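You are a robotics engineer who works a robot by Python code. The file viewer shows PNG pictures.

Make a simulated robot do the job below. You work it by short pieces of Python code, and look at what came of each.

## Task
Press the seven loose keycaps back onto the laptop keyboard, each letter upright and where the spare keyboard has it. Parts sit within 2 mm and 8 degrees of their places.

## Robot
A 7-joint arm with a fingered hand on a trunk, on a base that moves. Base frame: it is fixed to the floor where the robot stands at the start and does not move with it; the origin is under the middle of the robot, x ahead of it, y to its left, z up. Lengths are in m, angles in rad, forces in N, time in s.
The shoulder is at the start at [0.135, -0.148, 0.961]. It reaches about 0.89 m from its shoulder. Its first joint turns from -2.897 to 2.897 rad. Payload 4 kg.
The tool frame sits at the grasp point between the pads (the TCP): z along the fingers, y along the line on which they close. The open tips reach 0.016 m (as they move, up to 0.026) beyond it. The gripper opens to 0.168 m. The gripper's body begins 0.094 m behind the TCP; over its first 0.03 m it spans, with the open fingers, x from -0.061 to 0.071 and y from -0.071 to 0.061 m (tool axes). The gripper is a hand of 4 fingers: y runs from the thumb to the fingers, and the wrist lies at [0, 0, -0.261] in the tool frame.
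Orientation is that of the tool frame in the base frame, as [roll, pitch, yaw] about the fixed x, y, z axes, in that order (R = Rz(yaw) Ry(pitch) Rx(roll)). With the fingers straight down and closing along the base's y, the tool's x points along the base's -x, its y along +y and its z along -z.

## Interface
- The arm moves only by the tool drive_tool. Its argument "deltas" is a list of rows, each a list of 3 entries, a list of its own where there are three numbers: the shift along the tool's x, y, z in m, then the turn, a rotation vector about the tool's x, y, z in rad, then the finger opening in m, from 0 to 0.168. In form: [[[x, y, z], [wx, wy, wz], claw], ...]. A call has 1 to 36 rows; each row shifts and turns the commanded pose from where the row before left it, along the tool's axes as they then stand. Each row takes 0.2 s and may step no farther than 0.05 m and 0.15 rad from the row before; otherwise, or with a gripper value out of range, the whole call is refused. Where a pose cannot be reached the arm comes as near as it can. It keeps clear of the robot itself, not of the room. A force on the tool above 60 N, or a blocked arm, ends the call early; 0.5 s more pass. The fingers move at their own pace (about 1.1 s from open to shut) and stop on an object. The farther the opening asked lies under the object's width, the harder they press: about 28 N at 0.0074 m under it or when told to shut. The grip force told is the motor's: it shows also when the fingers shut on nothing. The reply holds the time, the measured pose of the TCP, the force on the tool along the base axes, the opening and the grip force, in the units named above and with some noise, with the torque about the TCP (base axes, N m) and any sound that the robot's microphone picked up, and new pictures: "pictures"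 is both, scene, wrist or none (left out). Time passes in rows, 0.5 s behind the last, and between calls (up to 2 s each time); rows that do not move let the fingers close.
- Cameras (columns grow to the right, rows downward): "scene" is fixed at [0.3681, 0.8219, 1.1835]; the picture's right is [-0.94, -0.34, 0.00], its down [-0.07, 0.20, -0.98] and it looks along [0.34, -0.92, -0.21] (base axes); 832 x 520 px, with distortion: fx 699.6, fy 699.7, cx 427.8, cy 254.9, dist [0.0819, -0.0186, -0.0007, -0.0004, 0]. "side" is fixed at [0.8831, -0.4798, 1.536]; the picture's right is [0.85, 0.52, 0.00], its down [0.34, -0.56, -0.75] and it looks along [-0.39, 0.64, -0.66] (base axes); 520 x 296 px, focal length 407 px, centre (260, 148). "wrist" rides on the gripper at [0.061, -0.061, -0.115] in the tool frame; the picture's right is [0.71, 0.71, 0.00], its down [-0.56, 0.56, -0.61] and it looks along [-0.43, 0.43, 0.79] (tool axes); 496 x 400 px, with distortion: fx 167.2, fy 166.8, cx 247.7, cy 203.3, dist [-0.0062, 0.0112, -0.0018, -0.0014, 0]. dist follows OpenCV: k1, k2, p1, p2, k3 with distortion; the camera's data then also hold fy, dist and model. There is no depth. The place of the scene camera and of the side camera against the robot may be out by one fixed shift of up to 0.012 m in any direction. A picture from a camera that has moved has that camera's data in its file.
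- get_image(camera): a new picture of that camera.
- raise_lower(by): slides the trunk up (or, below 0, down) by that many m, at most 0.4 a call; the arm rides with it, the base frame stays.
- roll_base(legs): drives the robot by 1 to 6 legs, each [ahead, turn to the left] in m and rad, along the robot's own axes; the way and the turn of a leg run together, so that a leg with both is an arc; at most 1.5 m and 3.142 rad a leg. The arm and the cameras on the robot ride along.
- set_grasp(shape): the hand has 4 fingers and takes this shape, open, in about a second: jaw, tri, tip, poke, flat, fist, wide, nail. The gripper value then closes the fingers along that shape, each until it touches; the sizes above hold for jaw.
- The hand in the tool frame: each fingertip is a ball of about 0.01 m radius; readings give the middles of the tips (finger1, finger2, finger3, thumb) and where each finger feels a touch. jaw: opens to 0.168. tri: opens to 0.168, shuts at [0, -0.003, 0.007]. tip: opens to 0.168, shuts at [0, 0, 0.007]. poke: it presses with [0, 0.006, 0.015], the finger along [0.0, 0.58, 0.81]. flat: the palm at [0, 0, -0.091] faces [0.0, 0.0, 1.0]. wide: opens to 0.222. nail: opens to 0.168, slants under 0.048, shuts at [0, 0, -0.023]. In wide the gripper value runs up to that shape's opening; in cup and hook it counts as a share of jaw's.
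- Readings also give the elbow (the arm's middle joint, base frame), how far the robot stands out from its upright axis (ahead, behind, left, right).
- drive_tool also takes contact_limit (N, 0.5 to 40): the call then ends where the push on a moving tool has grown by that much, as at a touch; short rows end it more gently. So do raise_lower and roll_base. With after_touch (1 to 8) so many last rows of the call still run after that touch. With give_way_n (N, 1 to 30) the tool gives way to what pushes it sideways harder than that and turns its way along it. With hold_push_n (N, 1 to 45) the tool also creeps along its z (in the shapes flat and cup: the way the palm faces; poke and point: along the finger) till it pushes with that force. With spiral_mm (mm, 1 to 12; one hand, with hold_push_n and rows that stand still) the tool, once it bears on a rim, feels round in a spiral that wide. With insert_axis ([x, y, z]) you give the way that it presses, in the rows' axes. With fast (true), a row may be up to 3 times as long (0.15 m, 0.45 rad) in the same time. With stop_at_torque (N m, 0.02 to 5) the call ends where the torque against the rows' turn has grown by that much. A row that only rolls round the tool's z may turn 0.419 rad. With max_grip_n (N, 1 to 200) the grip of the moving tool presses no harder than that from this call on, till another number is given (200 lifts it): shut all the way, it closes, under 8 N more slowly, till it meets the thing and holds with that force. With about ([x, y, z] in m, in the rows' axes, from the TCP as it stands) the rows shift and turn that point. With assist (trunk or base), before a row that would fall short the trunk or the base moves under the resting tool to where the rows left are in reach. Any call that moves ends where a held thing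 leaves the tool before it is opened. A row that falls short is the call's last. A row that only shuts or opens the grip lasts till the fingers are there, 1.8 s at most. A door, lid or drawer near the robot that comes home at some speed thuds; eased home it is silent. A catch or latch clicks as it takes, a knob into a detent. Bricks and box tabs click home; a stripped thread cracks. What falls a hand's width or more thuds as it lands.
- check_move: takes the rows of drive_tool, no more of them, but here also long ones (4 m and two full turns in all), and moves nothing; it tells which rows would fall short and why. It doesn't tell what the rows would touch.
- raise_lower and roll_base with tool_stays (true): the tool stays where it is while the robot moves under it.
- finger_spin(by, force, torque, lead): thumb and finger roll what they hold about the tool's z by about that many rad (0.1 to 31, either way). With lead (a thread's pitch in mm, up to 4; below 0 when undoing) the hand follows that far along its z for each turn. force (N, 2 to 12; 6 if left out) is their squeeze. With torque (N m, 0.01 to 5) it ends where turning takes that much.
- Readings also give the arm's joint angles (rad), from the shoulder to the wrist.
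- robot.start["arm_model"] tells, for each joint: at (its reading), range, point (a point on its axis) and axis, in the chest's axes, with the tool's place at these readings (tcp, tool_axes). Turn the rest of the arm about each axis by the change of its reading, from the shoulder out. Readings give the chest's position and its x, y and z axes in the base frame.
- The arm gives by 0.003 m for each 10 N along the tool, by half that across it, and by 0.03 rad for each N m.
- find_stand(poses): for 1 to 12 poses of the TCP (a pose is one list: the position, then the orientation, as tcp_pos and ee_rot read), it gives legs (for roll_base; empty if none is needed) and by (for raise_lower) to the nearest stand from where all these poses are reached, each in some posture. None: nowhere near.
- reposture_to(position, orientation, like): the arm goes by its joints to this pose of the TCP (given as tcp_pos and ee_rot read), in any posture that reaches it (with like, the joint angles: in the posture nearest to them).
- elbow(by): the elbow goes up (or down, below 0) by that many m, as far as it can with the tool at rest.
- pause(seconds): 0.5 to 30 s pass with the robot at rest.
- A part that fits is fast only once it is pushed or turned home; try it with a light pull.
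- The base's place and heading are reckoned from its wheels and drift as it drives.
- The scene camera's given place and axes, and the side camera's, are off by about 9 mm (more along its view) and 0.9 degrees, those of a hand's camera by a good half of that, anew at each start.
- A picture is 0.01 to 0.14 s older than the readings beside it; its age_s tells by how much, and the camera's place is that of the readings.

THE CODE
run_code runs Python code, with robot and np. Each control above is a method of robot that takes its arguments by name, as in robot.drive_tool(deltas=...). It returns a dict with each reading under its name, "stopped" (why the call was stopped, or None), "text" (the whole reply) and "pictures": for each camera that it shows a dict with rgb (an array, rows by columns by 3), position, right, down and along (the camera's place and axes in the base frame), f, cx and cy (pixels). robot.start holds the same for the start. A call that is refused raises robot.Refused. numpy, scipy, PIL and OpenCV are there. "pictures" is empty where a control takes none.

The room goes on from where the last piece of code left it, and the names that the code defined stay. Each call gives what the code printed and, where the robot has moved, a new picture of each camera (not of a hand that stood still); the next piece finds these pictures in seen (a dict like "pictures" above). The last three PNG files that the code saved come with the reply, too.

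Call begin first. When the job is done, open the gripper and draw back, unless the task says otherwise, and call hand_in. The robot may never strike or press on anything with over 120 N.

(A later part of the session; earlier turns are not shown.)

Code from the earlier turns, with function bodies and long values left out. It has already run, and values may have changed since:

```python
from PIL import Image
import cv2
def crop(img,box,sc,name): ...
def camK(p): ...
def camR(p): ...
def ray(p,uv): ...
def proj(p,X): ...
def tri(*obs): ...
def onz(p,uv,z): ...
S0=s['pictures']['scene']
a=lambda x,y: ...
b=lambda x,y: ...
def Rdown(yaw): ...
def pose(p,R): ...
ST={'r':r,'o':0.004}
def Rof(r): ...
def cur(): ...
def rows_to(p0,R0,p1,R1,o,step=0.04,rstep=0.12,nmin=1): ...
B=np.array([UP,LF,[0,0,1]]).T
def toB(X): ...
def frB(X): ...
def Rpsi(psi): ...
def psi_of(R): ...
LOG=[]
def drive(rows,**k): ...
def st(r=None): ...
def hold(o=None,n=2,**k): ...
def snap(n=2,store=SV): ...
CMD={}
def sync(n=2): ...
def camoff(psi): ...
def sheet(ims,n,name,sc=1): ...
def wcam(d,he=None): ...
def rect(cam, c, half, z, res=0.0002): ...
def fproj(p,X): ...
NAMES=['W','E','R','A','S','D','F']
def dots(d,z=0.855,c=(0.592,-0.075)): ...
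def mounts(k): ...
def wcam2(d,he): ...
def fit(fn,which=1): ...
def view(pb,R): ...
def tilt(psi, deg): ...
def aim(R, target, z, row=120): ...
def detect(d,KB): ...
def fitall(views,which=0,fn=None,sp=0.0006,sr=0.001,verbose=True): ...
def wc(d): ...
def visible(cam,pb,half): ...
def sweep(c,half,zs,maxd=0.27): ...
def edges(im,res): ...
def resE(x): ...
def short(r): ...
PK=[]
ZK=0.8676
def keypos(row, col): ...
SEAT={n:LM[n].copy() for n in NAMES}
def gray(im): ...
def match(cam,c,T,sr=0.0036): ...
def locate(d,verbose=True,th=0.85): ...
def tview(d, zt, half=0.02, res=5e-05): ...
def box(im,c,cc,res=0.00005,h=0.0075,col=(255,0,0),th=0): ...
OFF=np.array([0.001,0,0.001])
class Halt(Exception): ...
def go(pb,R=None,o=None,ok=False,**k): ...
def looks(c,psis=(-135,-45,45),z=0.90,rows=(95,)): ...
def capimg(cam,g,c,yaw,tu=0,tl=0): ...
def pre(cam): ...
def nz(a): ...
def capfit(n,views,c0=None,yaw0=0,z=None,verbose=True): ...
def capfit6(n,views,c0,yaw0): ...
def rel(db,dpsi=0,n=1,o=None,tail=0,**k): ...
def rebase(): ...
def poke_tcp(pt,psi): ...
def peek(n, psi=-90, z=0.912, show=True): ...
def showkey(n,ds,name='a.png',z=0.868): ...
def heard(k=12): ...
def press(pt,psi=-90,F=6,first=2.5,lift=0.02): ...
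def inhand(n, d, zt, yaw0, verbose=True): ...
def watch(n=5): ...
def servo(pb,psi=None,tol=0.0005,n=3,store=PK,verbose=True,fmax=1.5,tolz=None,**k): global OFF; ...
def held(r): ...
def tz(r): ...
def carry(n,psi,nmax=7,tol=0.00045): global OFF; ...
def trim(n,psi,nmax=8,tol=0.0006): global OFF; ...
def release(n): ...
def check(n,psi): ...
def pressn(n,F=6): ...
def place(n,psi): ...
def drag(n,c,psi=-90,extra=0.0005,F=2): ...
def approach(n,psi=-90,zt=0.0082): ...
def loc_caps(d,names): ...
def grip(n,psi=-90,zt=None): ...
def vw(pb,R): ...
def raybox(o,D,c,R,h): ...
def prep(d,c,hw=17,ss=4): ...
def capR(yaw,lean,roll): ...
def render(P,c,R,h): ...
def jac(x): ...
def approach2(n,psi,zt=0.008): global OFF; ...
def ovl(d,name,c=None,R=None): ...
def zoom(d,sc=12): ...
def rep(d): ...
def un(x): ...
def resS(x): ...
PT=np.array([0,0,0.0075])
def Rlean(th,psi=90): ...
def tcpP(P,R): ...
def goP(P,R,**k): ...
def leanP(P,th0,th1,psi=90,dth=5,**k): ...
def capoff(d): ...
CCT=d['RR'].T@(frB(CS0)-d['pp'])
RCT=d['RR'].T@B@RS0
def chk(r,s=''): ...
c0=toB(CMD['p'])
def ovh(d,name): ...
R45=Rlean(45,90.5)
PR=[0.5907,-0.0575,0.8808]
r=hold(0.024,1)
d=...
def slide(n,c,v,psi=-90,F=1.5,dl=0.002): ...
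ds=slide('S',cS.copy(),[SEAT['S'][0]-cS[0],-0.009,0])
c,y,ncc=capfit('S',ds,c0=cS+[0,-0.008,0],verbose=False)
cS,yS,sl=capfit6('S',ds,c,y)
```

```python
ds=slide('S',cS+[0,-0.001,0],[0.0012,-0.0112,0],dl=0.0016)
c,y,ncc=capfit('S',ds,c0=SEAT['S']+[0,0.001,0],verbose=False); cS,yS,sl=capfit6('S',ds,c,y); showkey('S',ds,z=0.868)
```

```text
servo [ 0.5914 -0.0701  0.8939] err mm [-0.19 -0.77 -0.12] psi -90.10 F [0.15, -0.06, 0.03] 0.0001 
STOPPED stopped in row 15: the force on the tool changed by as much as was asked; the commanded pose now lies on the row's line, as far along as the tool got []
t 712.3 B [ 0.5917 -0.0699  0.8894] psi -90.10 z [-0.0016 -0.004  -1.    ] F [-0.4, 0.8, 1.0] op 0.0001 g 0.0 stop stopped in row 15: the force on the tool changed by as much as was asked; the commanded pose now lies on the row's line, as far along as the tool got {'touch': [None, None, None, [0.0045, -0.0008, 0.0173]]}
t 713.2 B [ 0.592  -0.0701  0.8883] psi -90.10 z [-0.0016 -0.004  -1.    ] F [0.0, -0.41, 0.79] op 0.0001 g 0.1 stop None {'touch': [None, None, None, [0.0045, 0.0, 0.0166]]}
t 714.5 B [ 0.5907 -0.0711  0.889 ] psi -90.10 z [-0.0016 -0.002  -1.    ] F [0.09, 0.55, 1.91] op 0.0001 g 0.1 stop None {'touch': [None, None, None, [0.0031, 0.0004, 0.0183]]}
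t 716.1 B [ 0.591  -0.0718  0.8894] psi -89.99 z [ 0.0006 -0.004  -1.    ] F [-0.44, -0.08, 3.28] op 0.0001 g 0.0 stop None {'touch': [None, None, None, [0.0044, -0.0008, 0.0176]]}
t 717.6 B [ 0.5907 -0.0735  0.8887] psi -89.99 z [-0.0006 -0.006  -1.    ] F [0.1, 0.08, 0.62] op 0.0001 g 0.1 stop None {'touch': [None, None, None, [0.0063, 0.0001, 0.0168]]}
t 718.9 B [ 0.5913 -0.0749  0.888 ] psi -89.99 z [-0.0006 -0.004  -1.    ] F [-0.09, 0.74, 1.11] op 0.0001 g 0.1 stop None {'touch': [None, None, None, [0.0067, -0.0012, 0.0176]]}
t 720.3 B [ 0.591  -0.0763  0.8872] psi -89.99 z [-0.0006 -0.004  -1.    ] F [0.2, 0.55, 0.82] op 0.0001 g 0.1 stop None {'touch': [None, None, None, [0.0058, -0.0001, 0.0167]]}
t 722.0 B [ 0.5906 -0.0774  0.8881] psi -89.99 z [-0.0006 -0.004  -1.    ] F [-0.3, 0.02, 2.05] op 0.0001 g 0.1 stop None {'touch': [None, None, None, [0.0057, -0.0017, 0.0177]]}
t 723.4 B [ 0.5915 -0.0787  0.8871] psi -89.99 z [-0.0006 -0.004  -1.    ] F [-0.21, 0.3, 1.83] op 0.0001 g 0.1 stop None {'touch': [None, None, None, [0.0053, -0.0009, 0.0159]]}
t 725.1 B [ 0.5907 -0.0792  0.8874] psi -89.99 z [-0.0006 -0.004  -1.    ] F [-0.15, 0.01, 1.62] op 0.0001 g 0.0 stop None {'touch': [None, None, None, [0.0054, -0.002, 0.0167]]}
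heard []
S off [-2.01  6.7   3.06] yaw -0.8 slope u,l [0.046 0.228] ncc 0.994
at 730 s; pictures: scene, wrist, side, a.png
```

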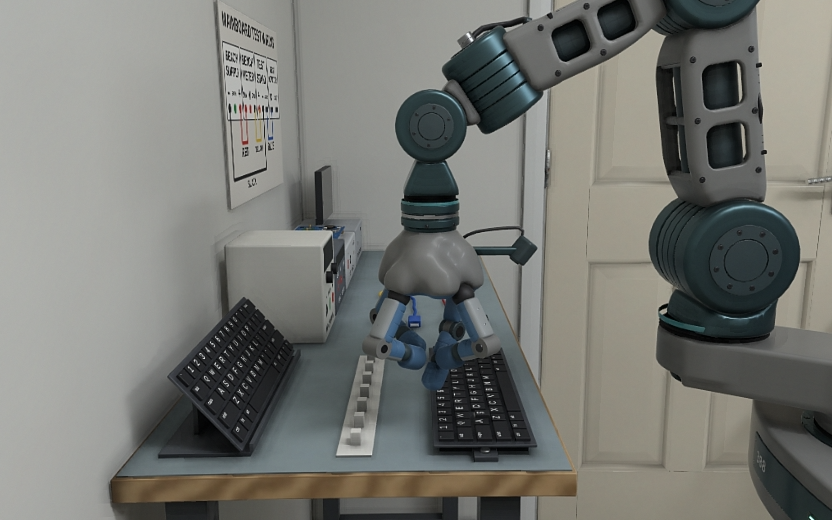

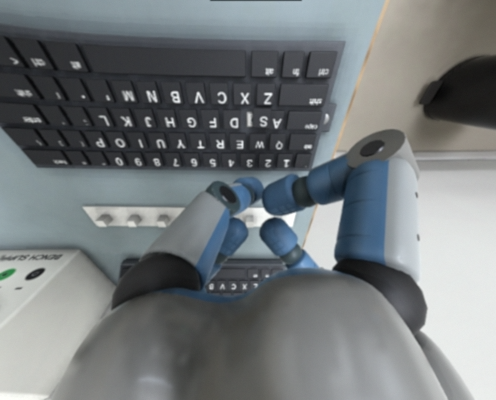

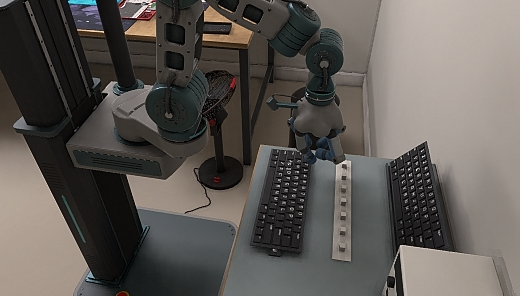

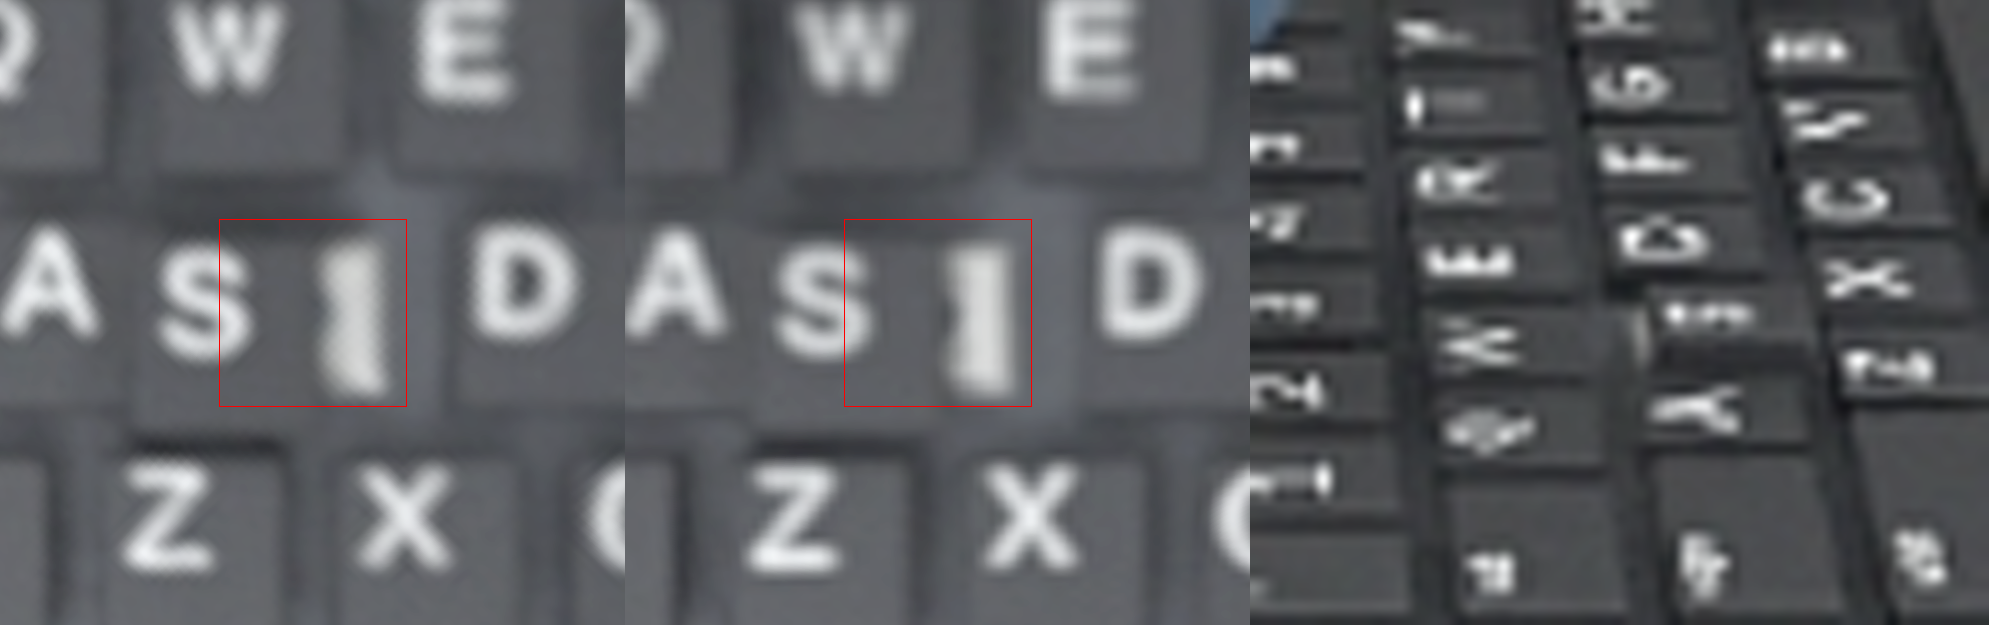

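```python
ds=slide('S',cS+[0.0,-0.002,0],[0.0028,-0.0065,0],F=3,dl=0.0018)
c,y,ncc=capfit('S',ds,c0=SEAT['S']+[0,0.002,0],verbose=False); cS,yS,sl=capfit6('S',ds,c,y); showkey('S',ds,z=0.868)
```

```text
servo [ 0.5901 -0.0779  0.8927] err mm [-0.13  1.52  0.71] psi -89.99 F [0.31, 0.35, 0.13] 0.0001 
  servo [ 0.5893 -0.0769  0.8932] err mm [0.73 0.52 0.2 ] psi -89.99 F [0.22, 0.12, 0.32] 0.0001 
STOPPED stopped in row 11: the force on the tool changed by as much as was asked; the commanded pose now lies on the row's line, as far along as the tool got []
t 736.8 B [ 0.5884 -0.0773  0.8896] psi -89.99 z [-0.0056 -0.003  -1.    ] F [-0.6, 0.0, 0.3] op 0.0001 g 0.1 stop stopped in row 11: the force on the tool changed by as much as was asked; the commanded pose now lies on the row's line, as far along as the tool got {}
t 737.6 B [ 0.588  -0.0773  0.8891] psi -89.99 z [-0.0056 -0.003  -1.    ] F [-0.47, 0.09, 1.98] op 0.0001 g 0.1 stop None {'touch': [None, None, None, [0.0065, 0.0, 0.0183]]}
t 739.1 B [ 0.5898 -0.0775  0.8876] psi -89.99 z [-0.0056 -0.003  -1.    ] F [-0.29, 0.27, 2.09] op 0.0001 g 0.2 stop None {'touch': [None, None, None, [0.0063, -0.0009, 0.0179]]}
t 740.6 B [ 0.5907 -0.0797  0.8883] psi -89.99 z [-0.0056 -0.002  -1.    ] F [-1.03, 0.72, 3.87] op 0.0001 g 0.0 stop None {'touch': [None, None, None, [0.0057, -0.0009, 0.0166]]}
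t 742.0 B [ 0.5918 -0.0812  0.8878] psi -89.99 z [-0.0056 -0.002  -1.    ] F [-0.51, 0.28, 2.84] op 0.0001 g 0.0 stop None {'touch': [None, None, None, [0.0067, -0.0017, 0.017]]}
t 743.7 B [ 0.5923 -0.083   0.888 ] psi -89.99 z [-0.0056 -0.002  -1.    ] F [-1.39, 0.34, 3.93] op 0.0001 g 0.0 stop None {'touch': [None, None, None, [0.0062, -0.0012, 0.0179]]}
heard []
S off [-1.55  5.88  2.95] yaw -0.3 slope u,l [0.019 0.284] ncc 0.993
at 749 s; pictures: scene, wrist, side, a.png
```

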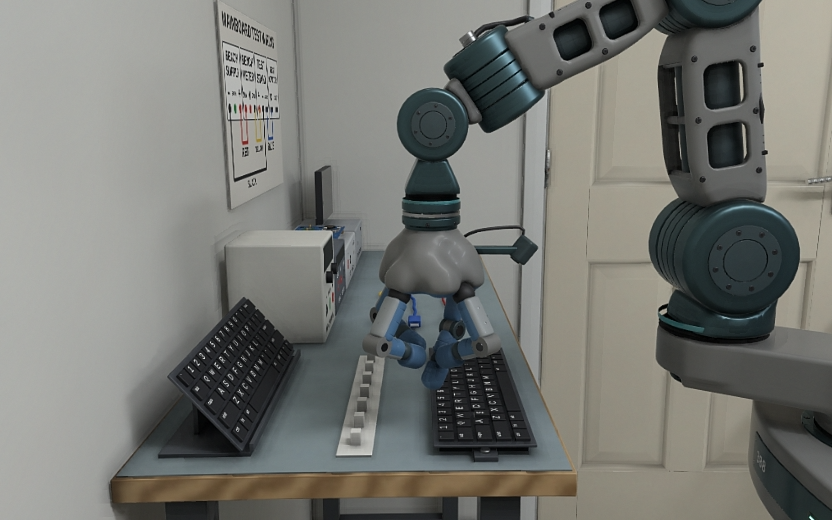

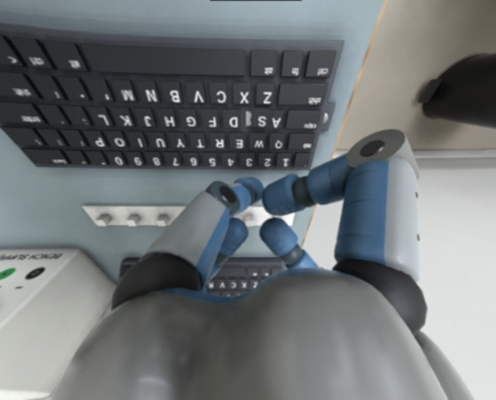

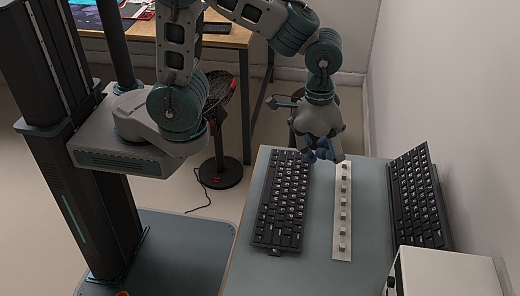

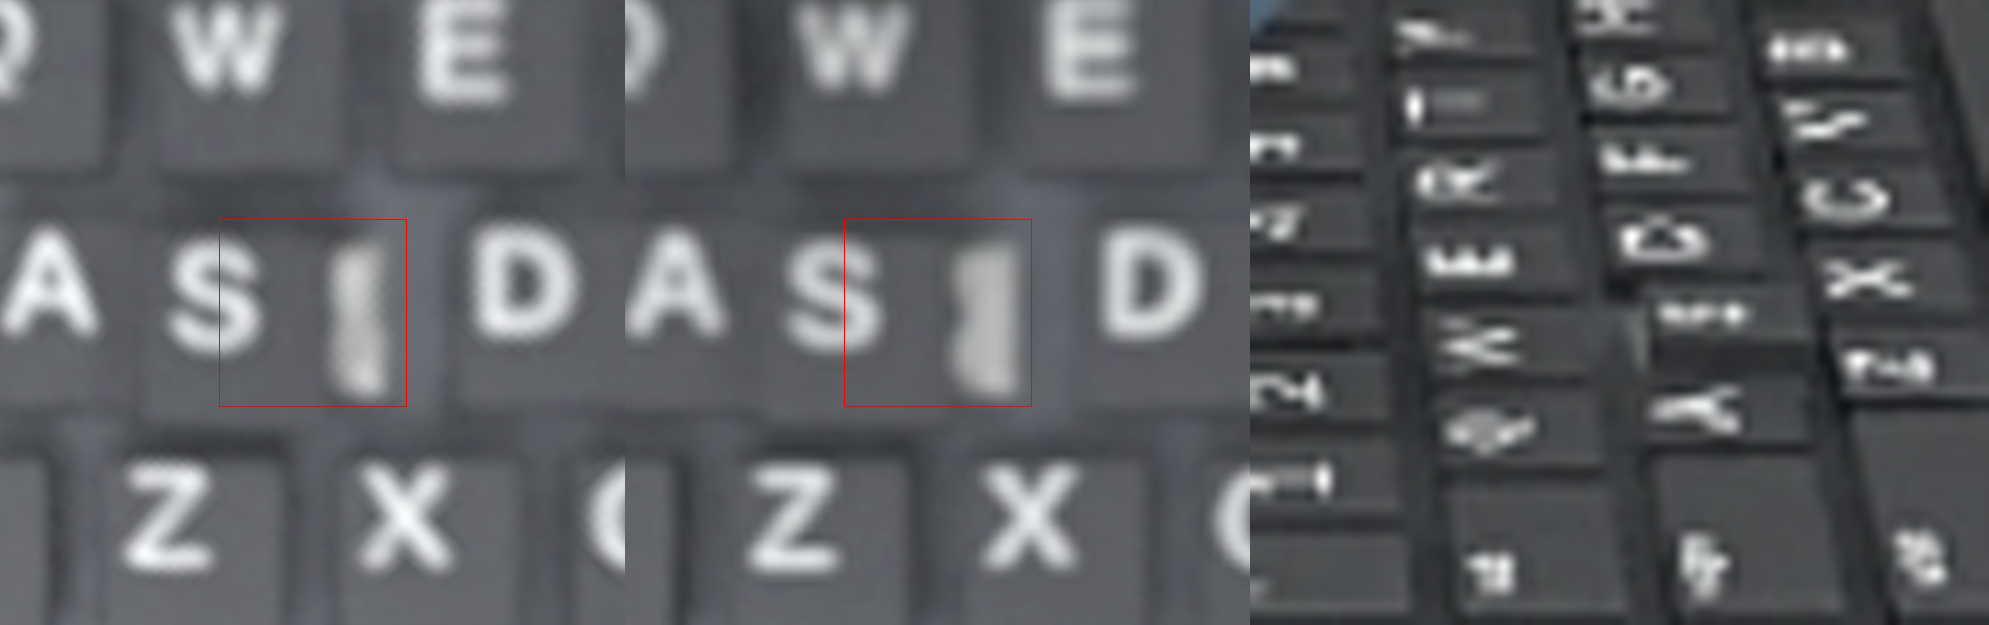

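```python
edge=cS[1]+0.0074
p0=np.array([cS[0],edge+0.0043+0.004,0.8862])
go(p0+[0,0,0.025]+OFF,-135); go(p0+[0,0,0.015]+OFF,-180)
d=servo(p0+[0,0,0.005],-180,n=2,tol=0.001)
d=servo(p0,-180,n=6,tol=0.001,tolz=0.0005,step=0.001,fmax=3)
for k,v in enumerate([(0,-0.003),(0.0005,-0.002),(0.0007,-0.002),(0.0005,-0.002)]):
    r=rel([v[0],v[1],0],n=4,contact_limit=4); st()
    if r['stopped']: break
r=rel([0,0,0.02],n=5); rebase()
ds=[peek('S',-135),peek('S',-90),peek('S',-45)]
c,y,ncc=capfit('S',ds,c0=SEAT['S']+[0,0.002,0],verbose=False); cS,yS,sl=capfit6('S',ds,c,y); showkey('S',ds[1:],z=0.868)
```

```text
servo [ 0.5889 -0.0599  0.8904] err mm [0.51 0.42 0.8 ] psi 179.89 F [0.67, -0.2, 0.15] 0.0001 
  servo [ 0.5891 -0.0609  0.886 ] err mm [0.4  1.39 0.23] psi 179.91 F [0.28, -0.17, -0.27] 0.0001 
  servo [ 0.5891 -0.0598  0.886 ] err mm [0.33 0.27 0.15] psi 179.91 F [0.33, -0.13, 0.4] 0.0001 
t 758.3 B [ 0.5886 -0.062   0.8861] psi 179.89 z [ 0.002   0.0026 -1.    ] F [0.3, 0.0, 1.4] op 0.0001 g 0.1 stop None {}
t 759.5 B [ 0.5908 -0.0642  0.8876] psi 179.89 z [ 0.002   0.0026 -1.    ] F [0.7, 0.9, -0.9] op 0.0001 g 0.1 stop None {}
t 760.5 B [ 0.5907 -0.0655  0.8866] psi 179.89 z [ 0.002   0.0026 -1.    ] F [0.4, -0.1, 0.4] op 0.0001 g 0.0 stop None {}
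t 761.5 B [ 0.5917 -0.0676  0.8864] psi 179.89 z [ 0.002   0.0026 -1.    ] F [0.3, 0.4, 0.5] op 0.0001 g 0.1 stop None {}
S off [-2.48  3.54  1.82] yaw 0.3 slope u,l [ 0.064 -0.049] ncc 0.991
at 770 s; pictures: scene, wrist, side, a.png
```

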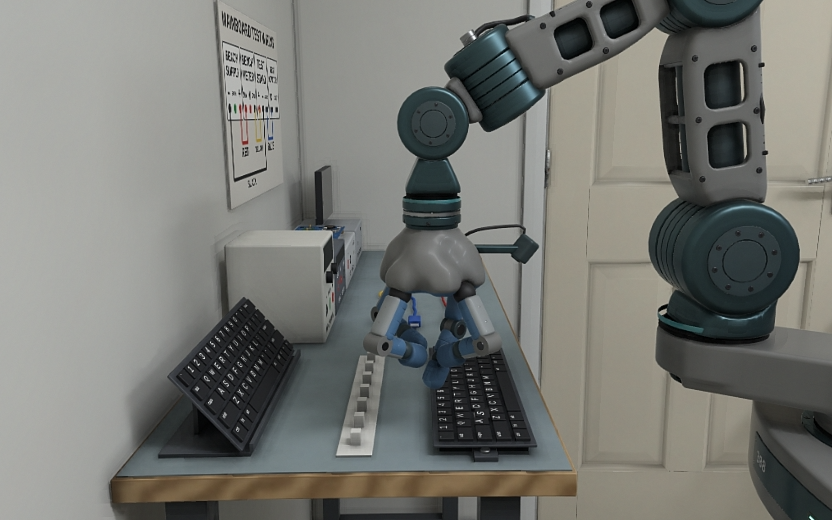

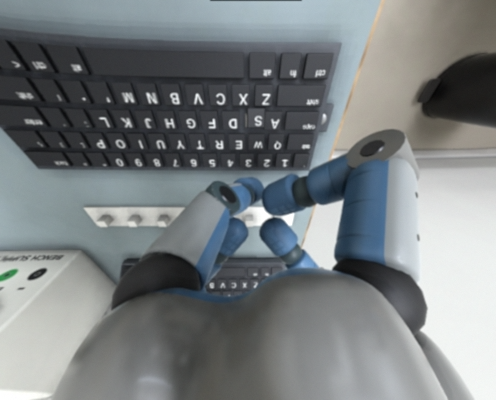

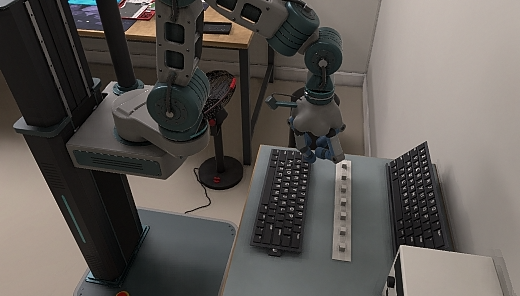

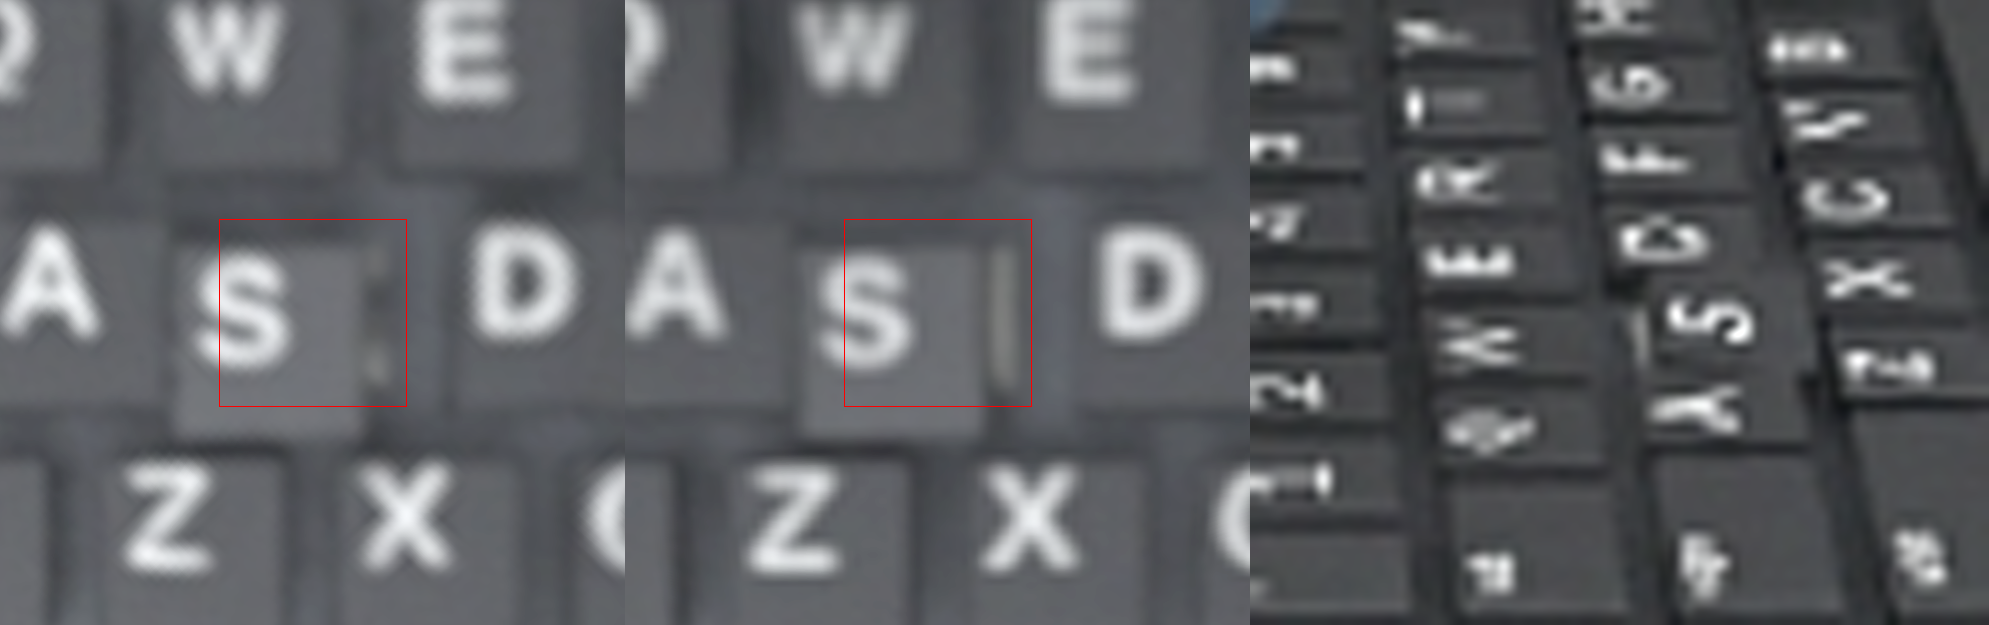

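```python
v=(SEAT['S']-cS)*[1,1,0]*1.3
ds=slide('S',cS+[-0.001,0.001,0],v,F=2,dl=0.0013)
c,y,ncc=capfit('S',ds,c0=SEAT['S'],verbose=False); cS,yS,sl=capfit6('S',ds,c,y); showkey('S',ds,z=0.868)
```

```text
servo [ 0.5878 -0.0782  0.892 ] err mm [0.76 1.65 0.14] psi -90.05 F [-0.21, -0.19, -0.83] 0.0001 
  servo [ 0.5882 -0.0766  0.8929] err mm [ 0.36  0.1  -0.8 ] psi -90.05 F [0.09, -0.26, -0.11] 0.0001 
STOPPED stopped in row 17: the force on the tool changed by as much as was asked; the commanded pose now lies on the row's line, as far along as the tool got []
t 777.9 B [ 0.5884 -0.0755  0.8884] psi -90.05 z [ 0.0006  0.002  -1.    ] F [0.0, -0.5, 0.4] op 0.0001 g 0.0 stop stopped in row 17: the force on the tool changed by as much as was asked; the commanded pose now lies on the row's line, as far along as the tool got {}
t 778.6 B [ 0.5884 -0.0755  0.8881] psi -90.05 z [ 0.0006  0.002  -1.    ] F [-0.04, -0.25, 1.36] op 0.0001 g 0.0 stop None {'touch': [None, None, None, [-0.006, -0.0002, 0.0177]]}
t 780.0 B [ 0.5893 -0.0752  0.8899] psi -90.05 z [ 0.0006  0.002  -1.    ] F [-0.45, -0.13, 2.85] op 0.0001 g 0.1 stop None {'touch': [None, None, None, [-0.0061, -0.0008, 0.0179]]}
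t 781.6 B [ 0.5897 -0.0756  0.89  ] psi -90.05 z [-0.0016  0.002  -1.    ] F [0.22, 0.21, 1.61] op 0.0001 g 0.1 stop None {'touch': [None, None, None, [-0.0057, -0.0012, 0.0181]]}
t 783.0 B [ 0.5906 -0.0774  0.8873] psi -90.05 z [ 0.0006  0.002  -1.    ] F [-0.18, 0.0, 2.4] op 0.0001 g 0.0 stop None {'touch': [None, None, None, [-0.0058, -0.0013, 0.0183]]}
t 784.6 B [ 0.5911 -0.0787  0.8857] psi -90.05 z [ 0.0006  0.002  -1.    ] F [0.32, -0.44, 1.02] op 0.0001 g 0.1 stop None {'touch': [None, None, None, [-0.0018, -0.0008, 0.0179]], 'heard': 'snap'}
heard [(784.6, 'snap')]
S off [ 0.38 -0.16 -0.72] yaw 0.7 slope u,l [0.06  0.054] ncc 0.992
at 790 s; pictures: scene, wrist, side, a.png
```

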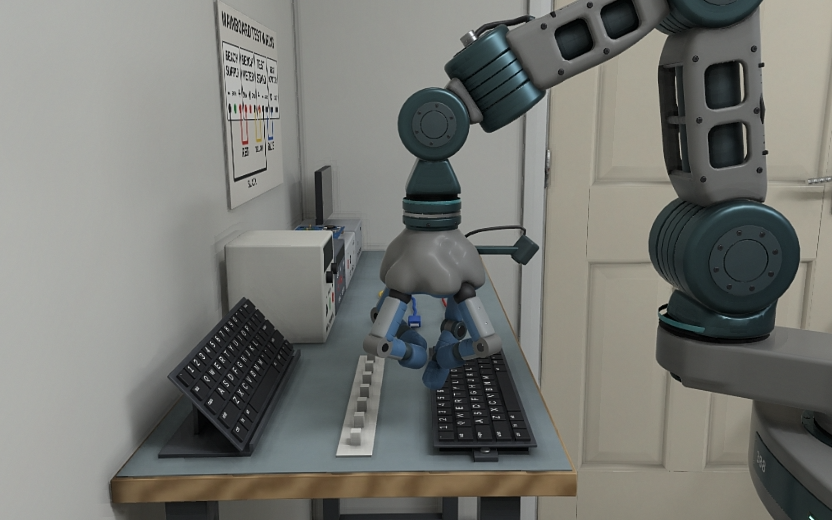

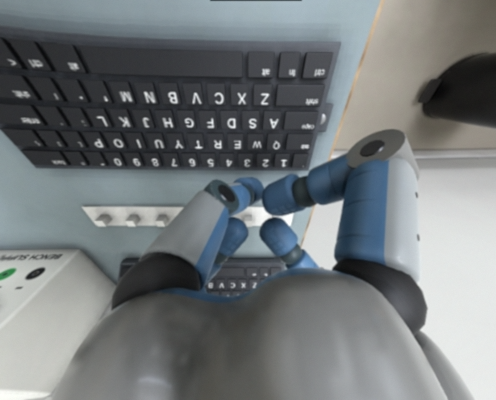

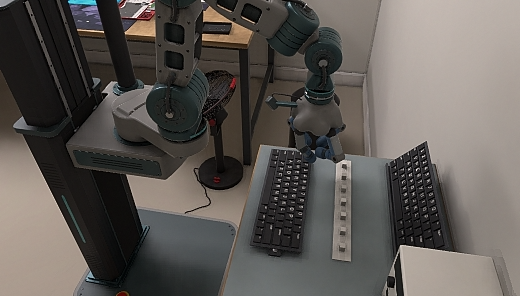

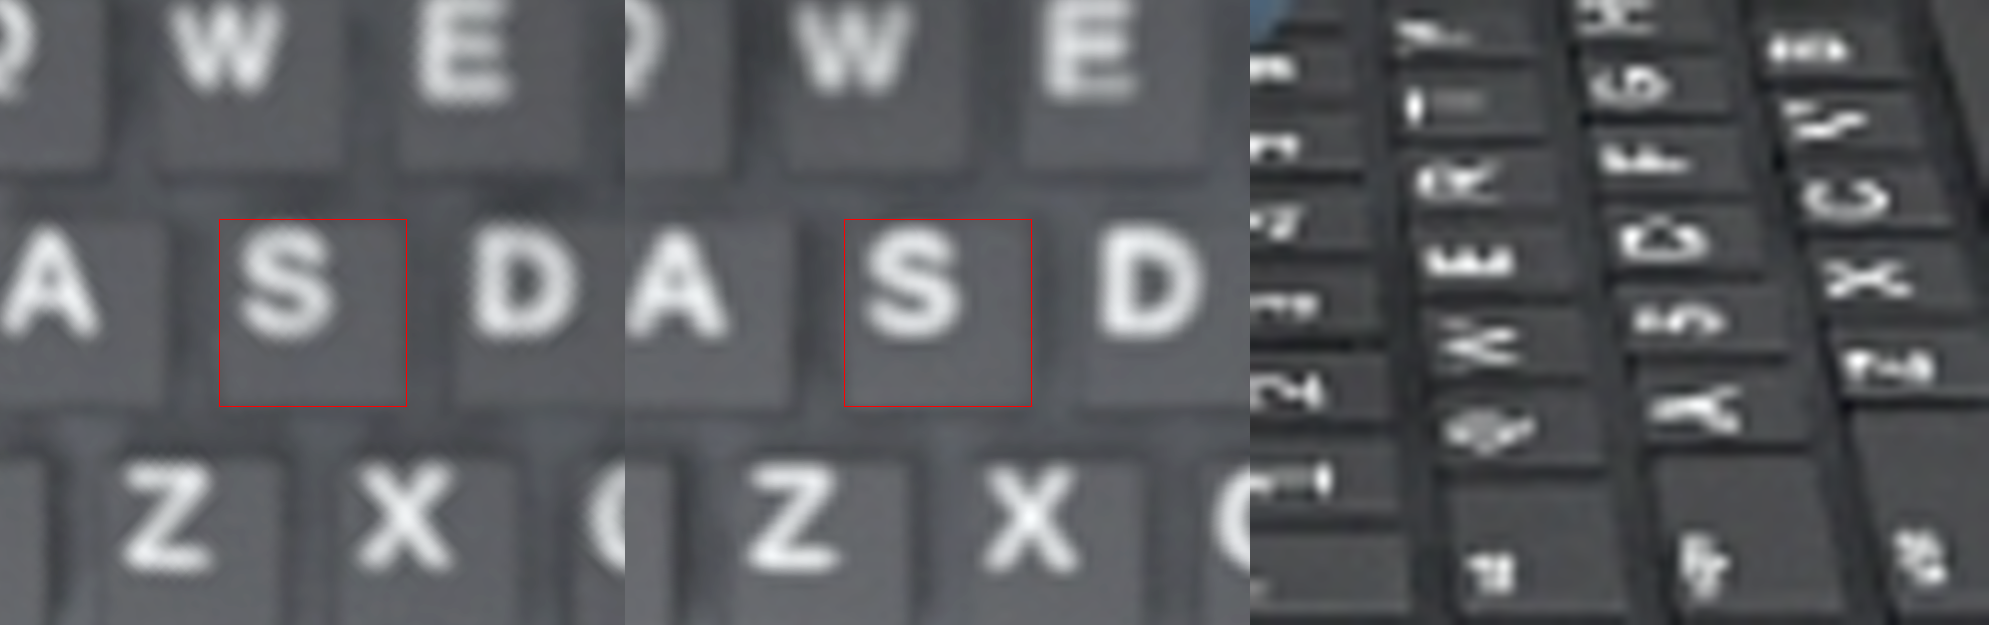

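```python
for n in 'SAR':
    go(poke_tcp(SEAT[n]+[0,0,0.022],-90)+OFF,-90); print(n); press(SEAT[n],F=6)
p=toB(CMD['p']); go([p[0],p[1],0.935])
ST['r']=robot.set_grasp(shape='jaw'); ST['o']=0.168; hold(0.168,1,max_grip_n=200)
FV=looks(np.array([0.6,-0.092,ZK]),(-135,-45,45),0.905,(85,160))
for n in NAMES: capfit(n,FV)
im=np.mean([rect(wc(d),(0.595,-0.095),(0.05,0.08),ZK,0.00015)[0] for d in (FV[0],FV[2],FV[4])],0).astype(np.uint8); Image.fromarray(im).save('a.png')
go(np.array([0.68,-0.09,0.96])+OFF,-45); d=snap(store=PK); locate(d)
go(np.array([0.70,-0.09,0.98])+OFF,tilt(-45,20)); d=snap(store=PK)
Image.fromarray(cv2.resize(d['w']['rgb'][130:290,170:340][::-1,::-1],None,fx=6,fy=6,interpolation=cv2.INTER_CUBIC)).save('b.png')
print([(l['time'],l['heard']) for l in LOG if 'heard' in l]); print(max(np.linalg.norm(l['force']) for l in LOG))
```

```text
S
STOPPED stopped in row 10: the force on the tool changed by as much as was asked; the commanded pose now lies on the row's line, as far along as the tool got []
  push 2.5 [ 0.5902 -0.0807  0.8855] [-0.1, -0.09, 1.98] [None, None, None, [-0.0009, -0.0005, 0.0186]] None
  push 6 [ 0.59   -0.0809  0.8846] [-0.89, -0.35, 5.53] [None, None, None, [-0.0011, 0.0003, 0.0169]] None
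heard []
A
STOPPED stopped in row 10: the force on the tool changed by as much as was asked; the commanded pose now lies on the row's line, as far along as the tool got []
  push 2.5 [ 0.5912 -0.0602  0.8857] [-0.39, -0.07, 2.13] [None, None, None, [-0.0007, 0.0, 0.018]] None
  push 6 [ 0.5928 -0.0608  0.8855] [-1.09, -0.55, 4.85] [None, None, None, [-0.0011, -0.0002, 0.0178]] None
heard []
R
STOPPED stopped in row 16: the force on the tool changed by as much as was asked; the commanded pose now lies on the row's line, as far along as the tool got []
  push 2.5 [ 0.6114 -0.113   0.8858] [-0.63, -0.39, 2.28] [None, None, None, [0.0014, -0.001, 0.0176]] None
  push 6 [ 0.6111 -0.1137  0.8853] [-1.72, -0.69, 5.33] [None, None, None, [-0.0006, 0.0008, 0.0184]] None
heard []
loc 29 234567890QTYUIOPGHJKLZXCVBNMeq corr mm [ 1.0323 -0.9373  0.2848] rms px 0.09 -> [ 0.6033 -0.1706  0.9043] psi -134.82
loc 31 1234567890QTYUIOGHJKLZXCVBNMtabcapsshift corr mm [ 0.1076 -0.4455  0.0061] rms px 0.09 -> [ 0.6028 -0.1129  0.9041] psi -134.82
loc 33 12345670QTYOPGHJKLZXCVBNMtabcapsshiftminuseqbacklbrb corr mm [-0.4486  0.6566  0.131 ] rms px 0.11 -> [ 0.6796 -0.091   0.9057] psi -45.20
loc 22 1234567QTYUGHZXCVBtabcapsshiftrb corr mm [ 0.1322  0.4111 -0.7885] rms px 0.11 -> [ 0.6192 -0.0922  0.9043] psi -45.15
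loc 13 12345QZXCVtabcapsshift corr mm [ 0.2373 -0.609   1.7468] rms px 0.11 -> [ 0.5989 -0.0135  0.9052] psi 45.09
loc 25 12345678QTYUGHJZXCVBNMtabcapsshift corr mm [ 0.0272 -0.8044  0.816 ] rms px 0.11 -> [ 0.5992 -0.0739  0.904 ] psi 45.10
cap W off mm (u,l,z) [ 0.46 -0.12 -0.18] yaw -0.1 ncc 0.981
cap E off mm (u,l,z) [ 0.34 -0.13  0.1 ] yaw 0.4 ncc 0.977
cap R off mm (u,l,z) [ 0.37 -0.   -0.1 ] yaw 0.7 ncc 0.976
cap A off mm (u,l,z) [ 0.18 -0.09  0.04] yaw -1.3 ncc 0.982
cap S off mm (u,l,z) [ 0.26 -0.15 -0.13] yaw 0.2 ncc 0.983
cap D off mm (u,l,z) [ 0.4  -0.11  0.07] yaw 0.9 ncc 0.985
cap F off mm (u,l,z) [ 0.4  -0.09  0.06] yaw -1.7 ncc 0.974
loc 26 1234567QTYUGHJKLZXCVBNMtabcapsshift corr mm [-0.1484  1.2702  0.0306] rms px 0.08 -> [ 0.6809 -0.0893  0.9593] psi -44.71
[(231.9, 'snap'), (306.3, 'snap'), (353.0, 'snap'), (404.9, 'snap'), (445.7, 'snap'), (549.7, 'snap'), (784.6, 'snap')]
32.24298373289916
at 838 s; pictures: scene, wrist, side, a.png, b.png
```

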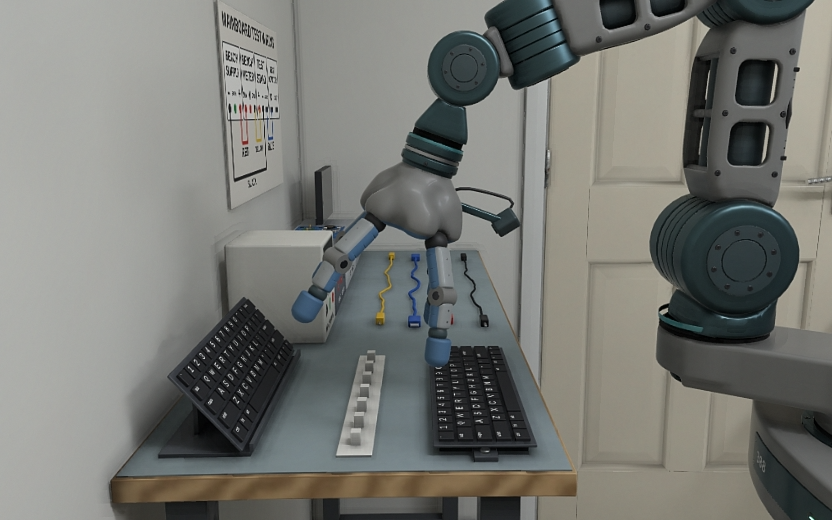

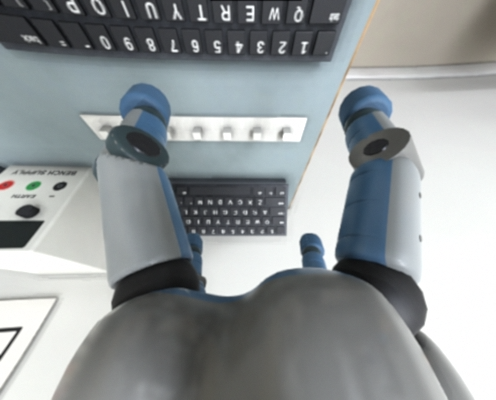

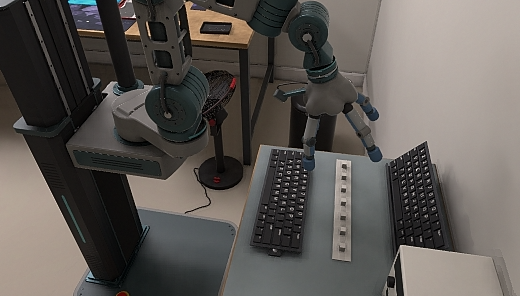

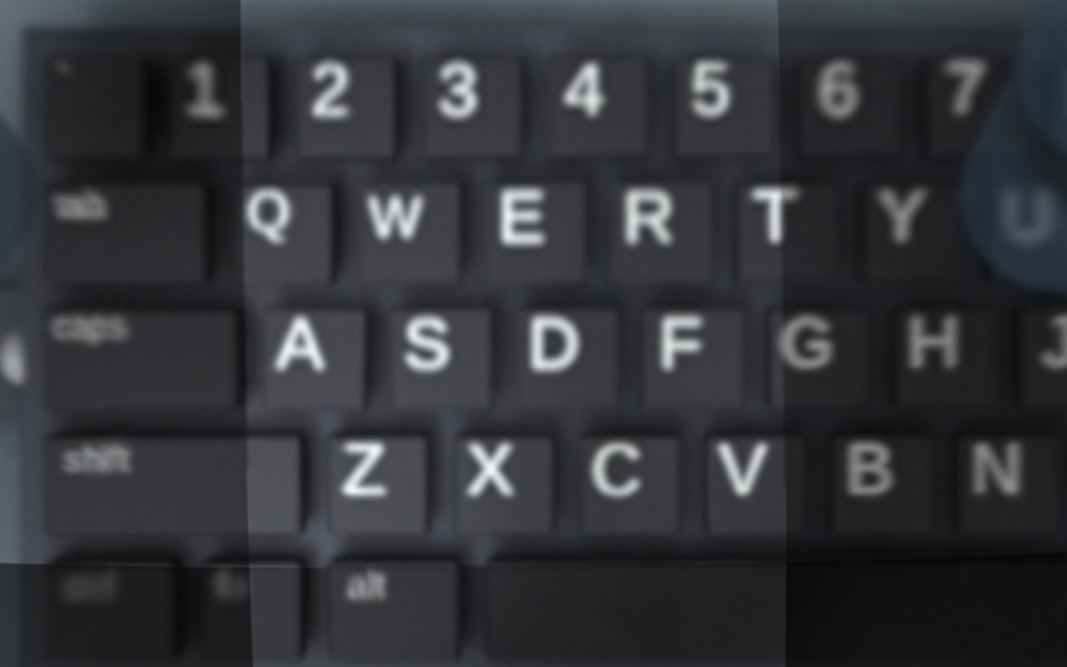

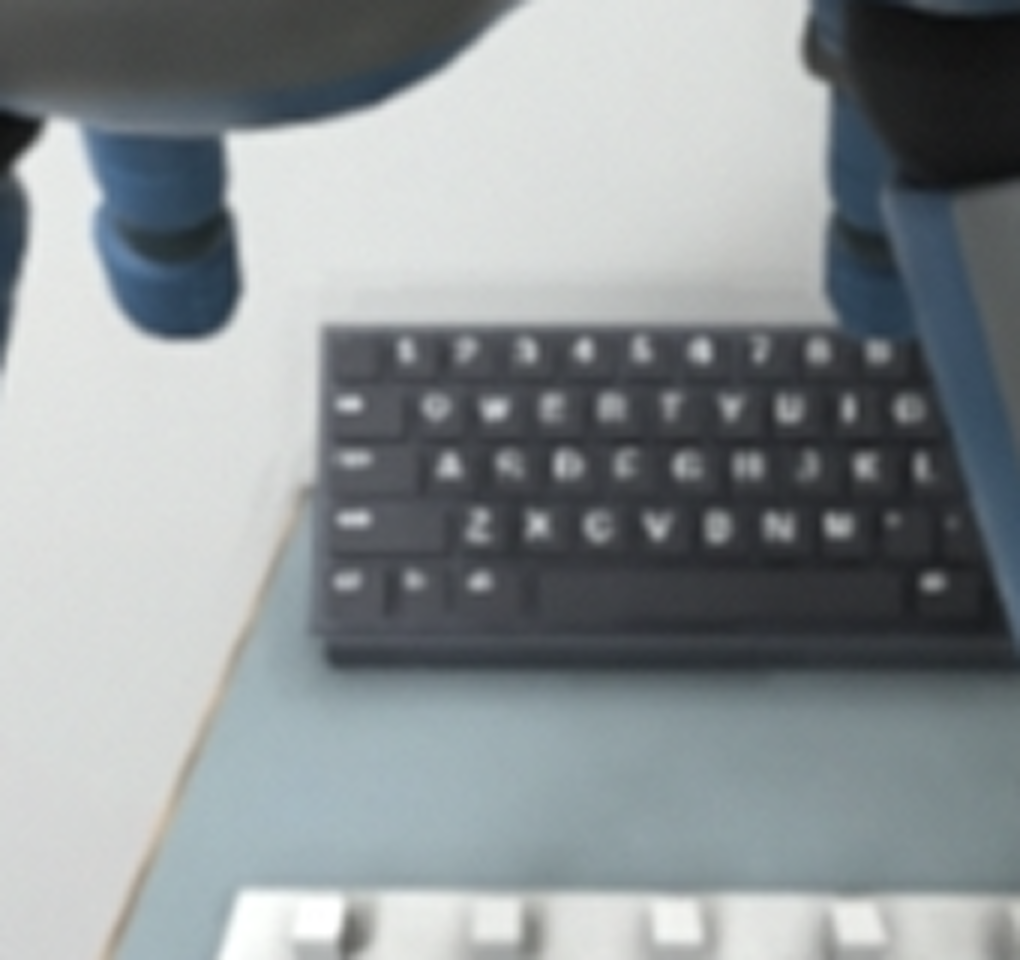

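```python
go([0.66,-0.10,1.04],-45); r=go([0.50,-0.15,1.14],-20,tail=2,pics='both'); st()
a_=gray(S0['rgb']); b_=gray(r['pictures']['scene']['rgb'])
df=np.clip(np.abs(cv2.GaussianBlur(a_-b_,(0,0),1))*5,0,255).astype(np.uint8)
Image.fromarray(np.hstack([cv2.resize(r['pictures']['scene']['rgb'][200:500,110:590],None,fx=2,fy=2,interpolation=cv2.INTER_CUBIC),np.dstack([cv2.resize(df[200:500,110:590],None,fx=2,fy=2)]*3)])).save('a.png')
```

```text
t 840.9 B [ 0.5102 -0.1544  1.1425] psi -19.68 z [ 0.0043  0.0002 -1.    ] F [-0.64, -0.24, 0.4] op 0.1673 g 0.0 stop None {}
at 841 s; pictures: scene, wrist, side, a.png
```

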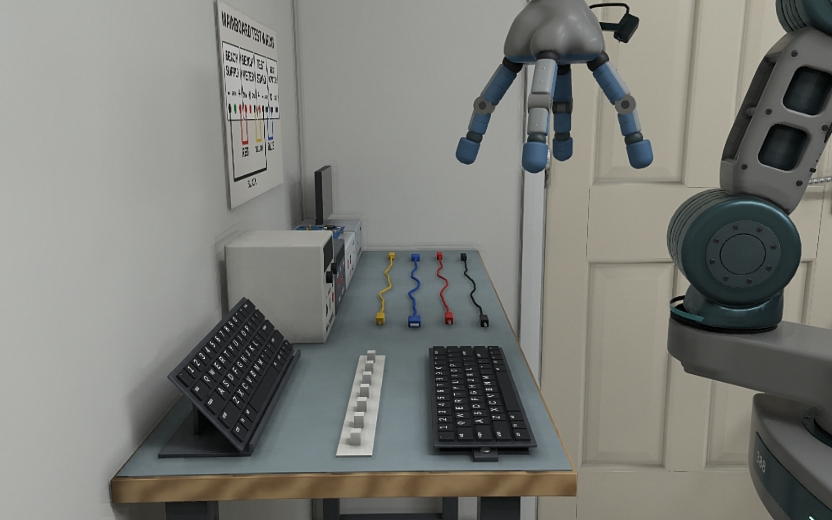

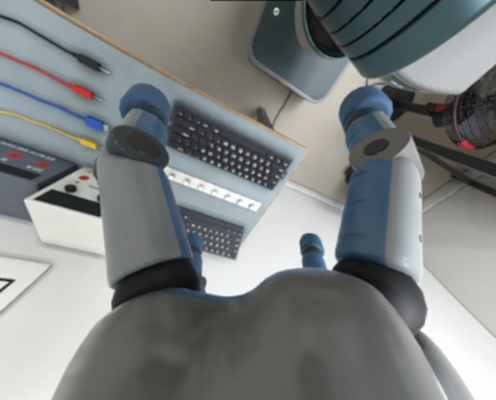

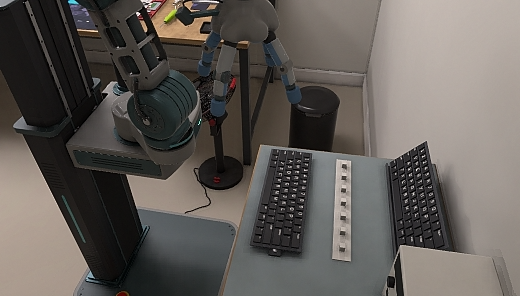

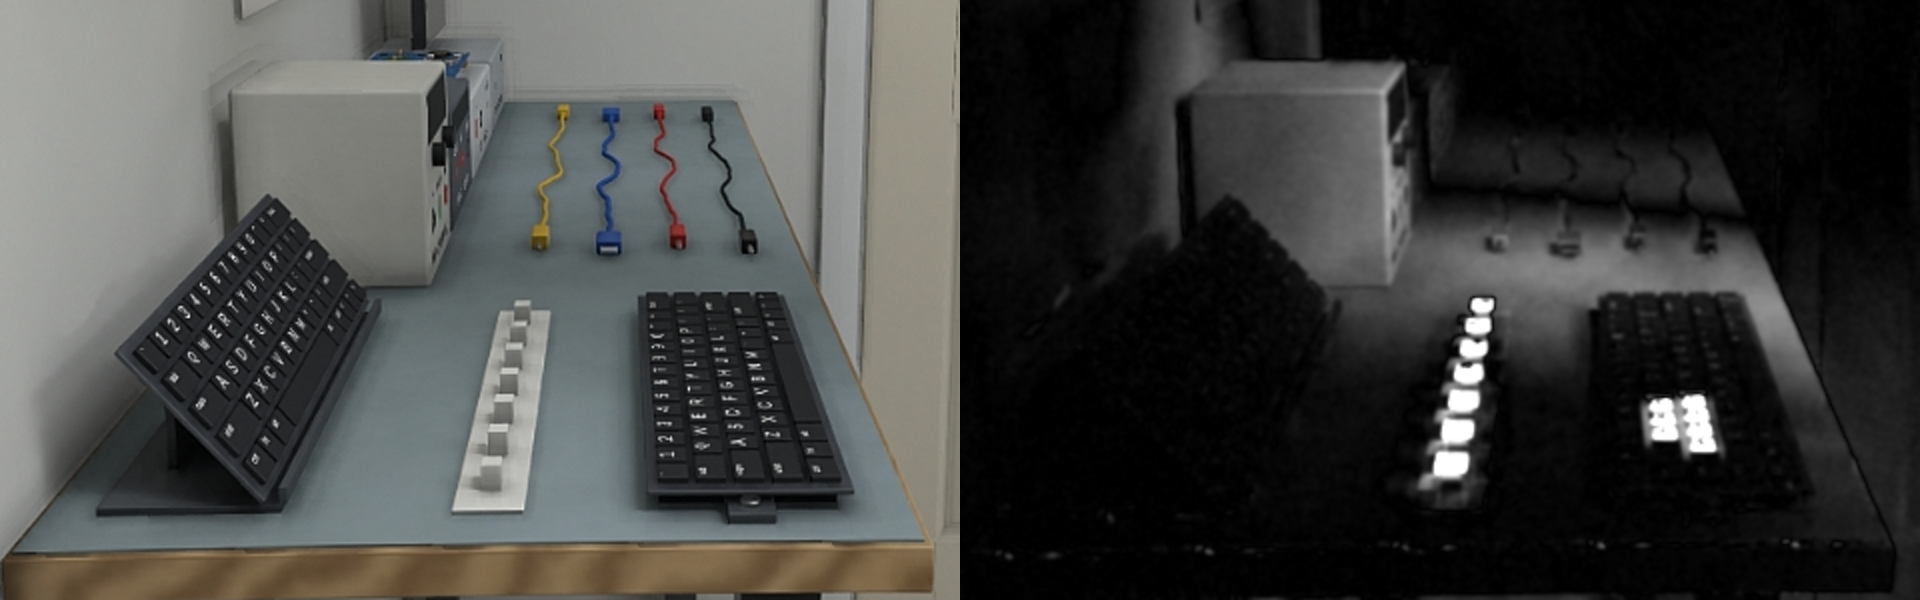

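Request:
hand_in()

```text
Handed in.
```

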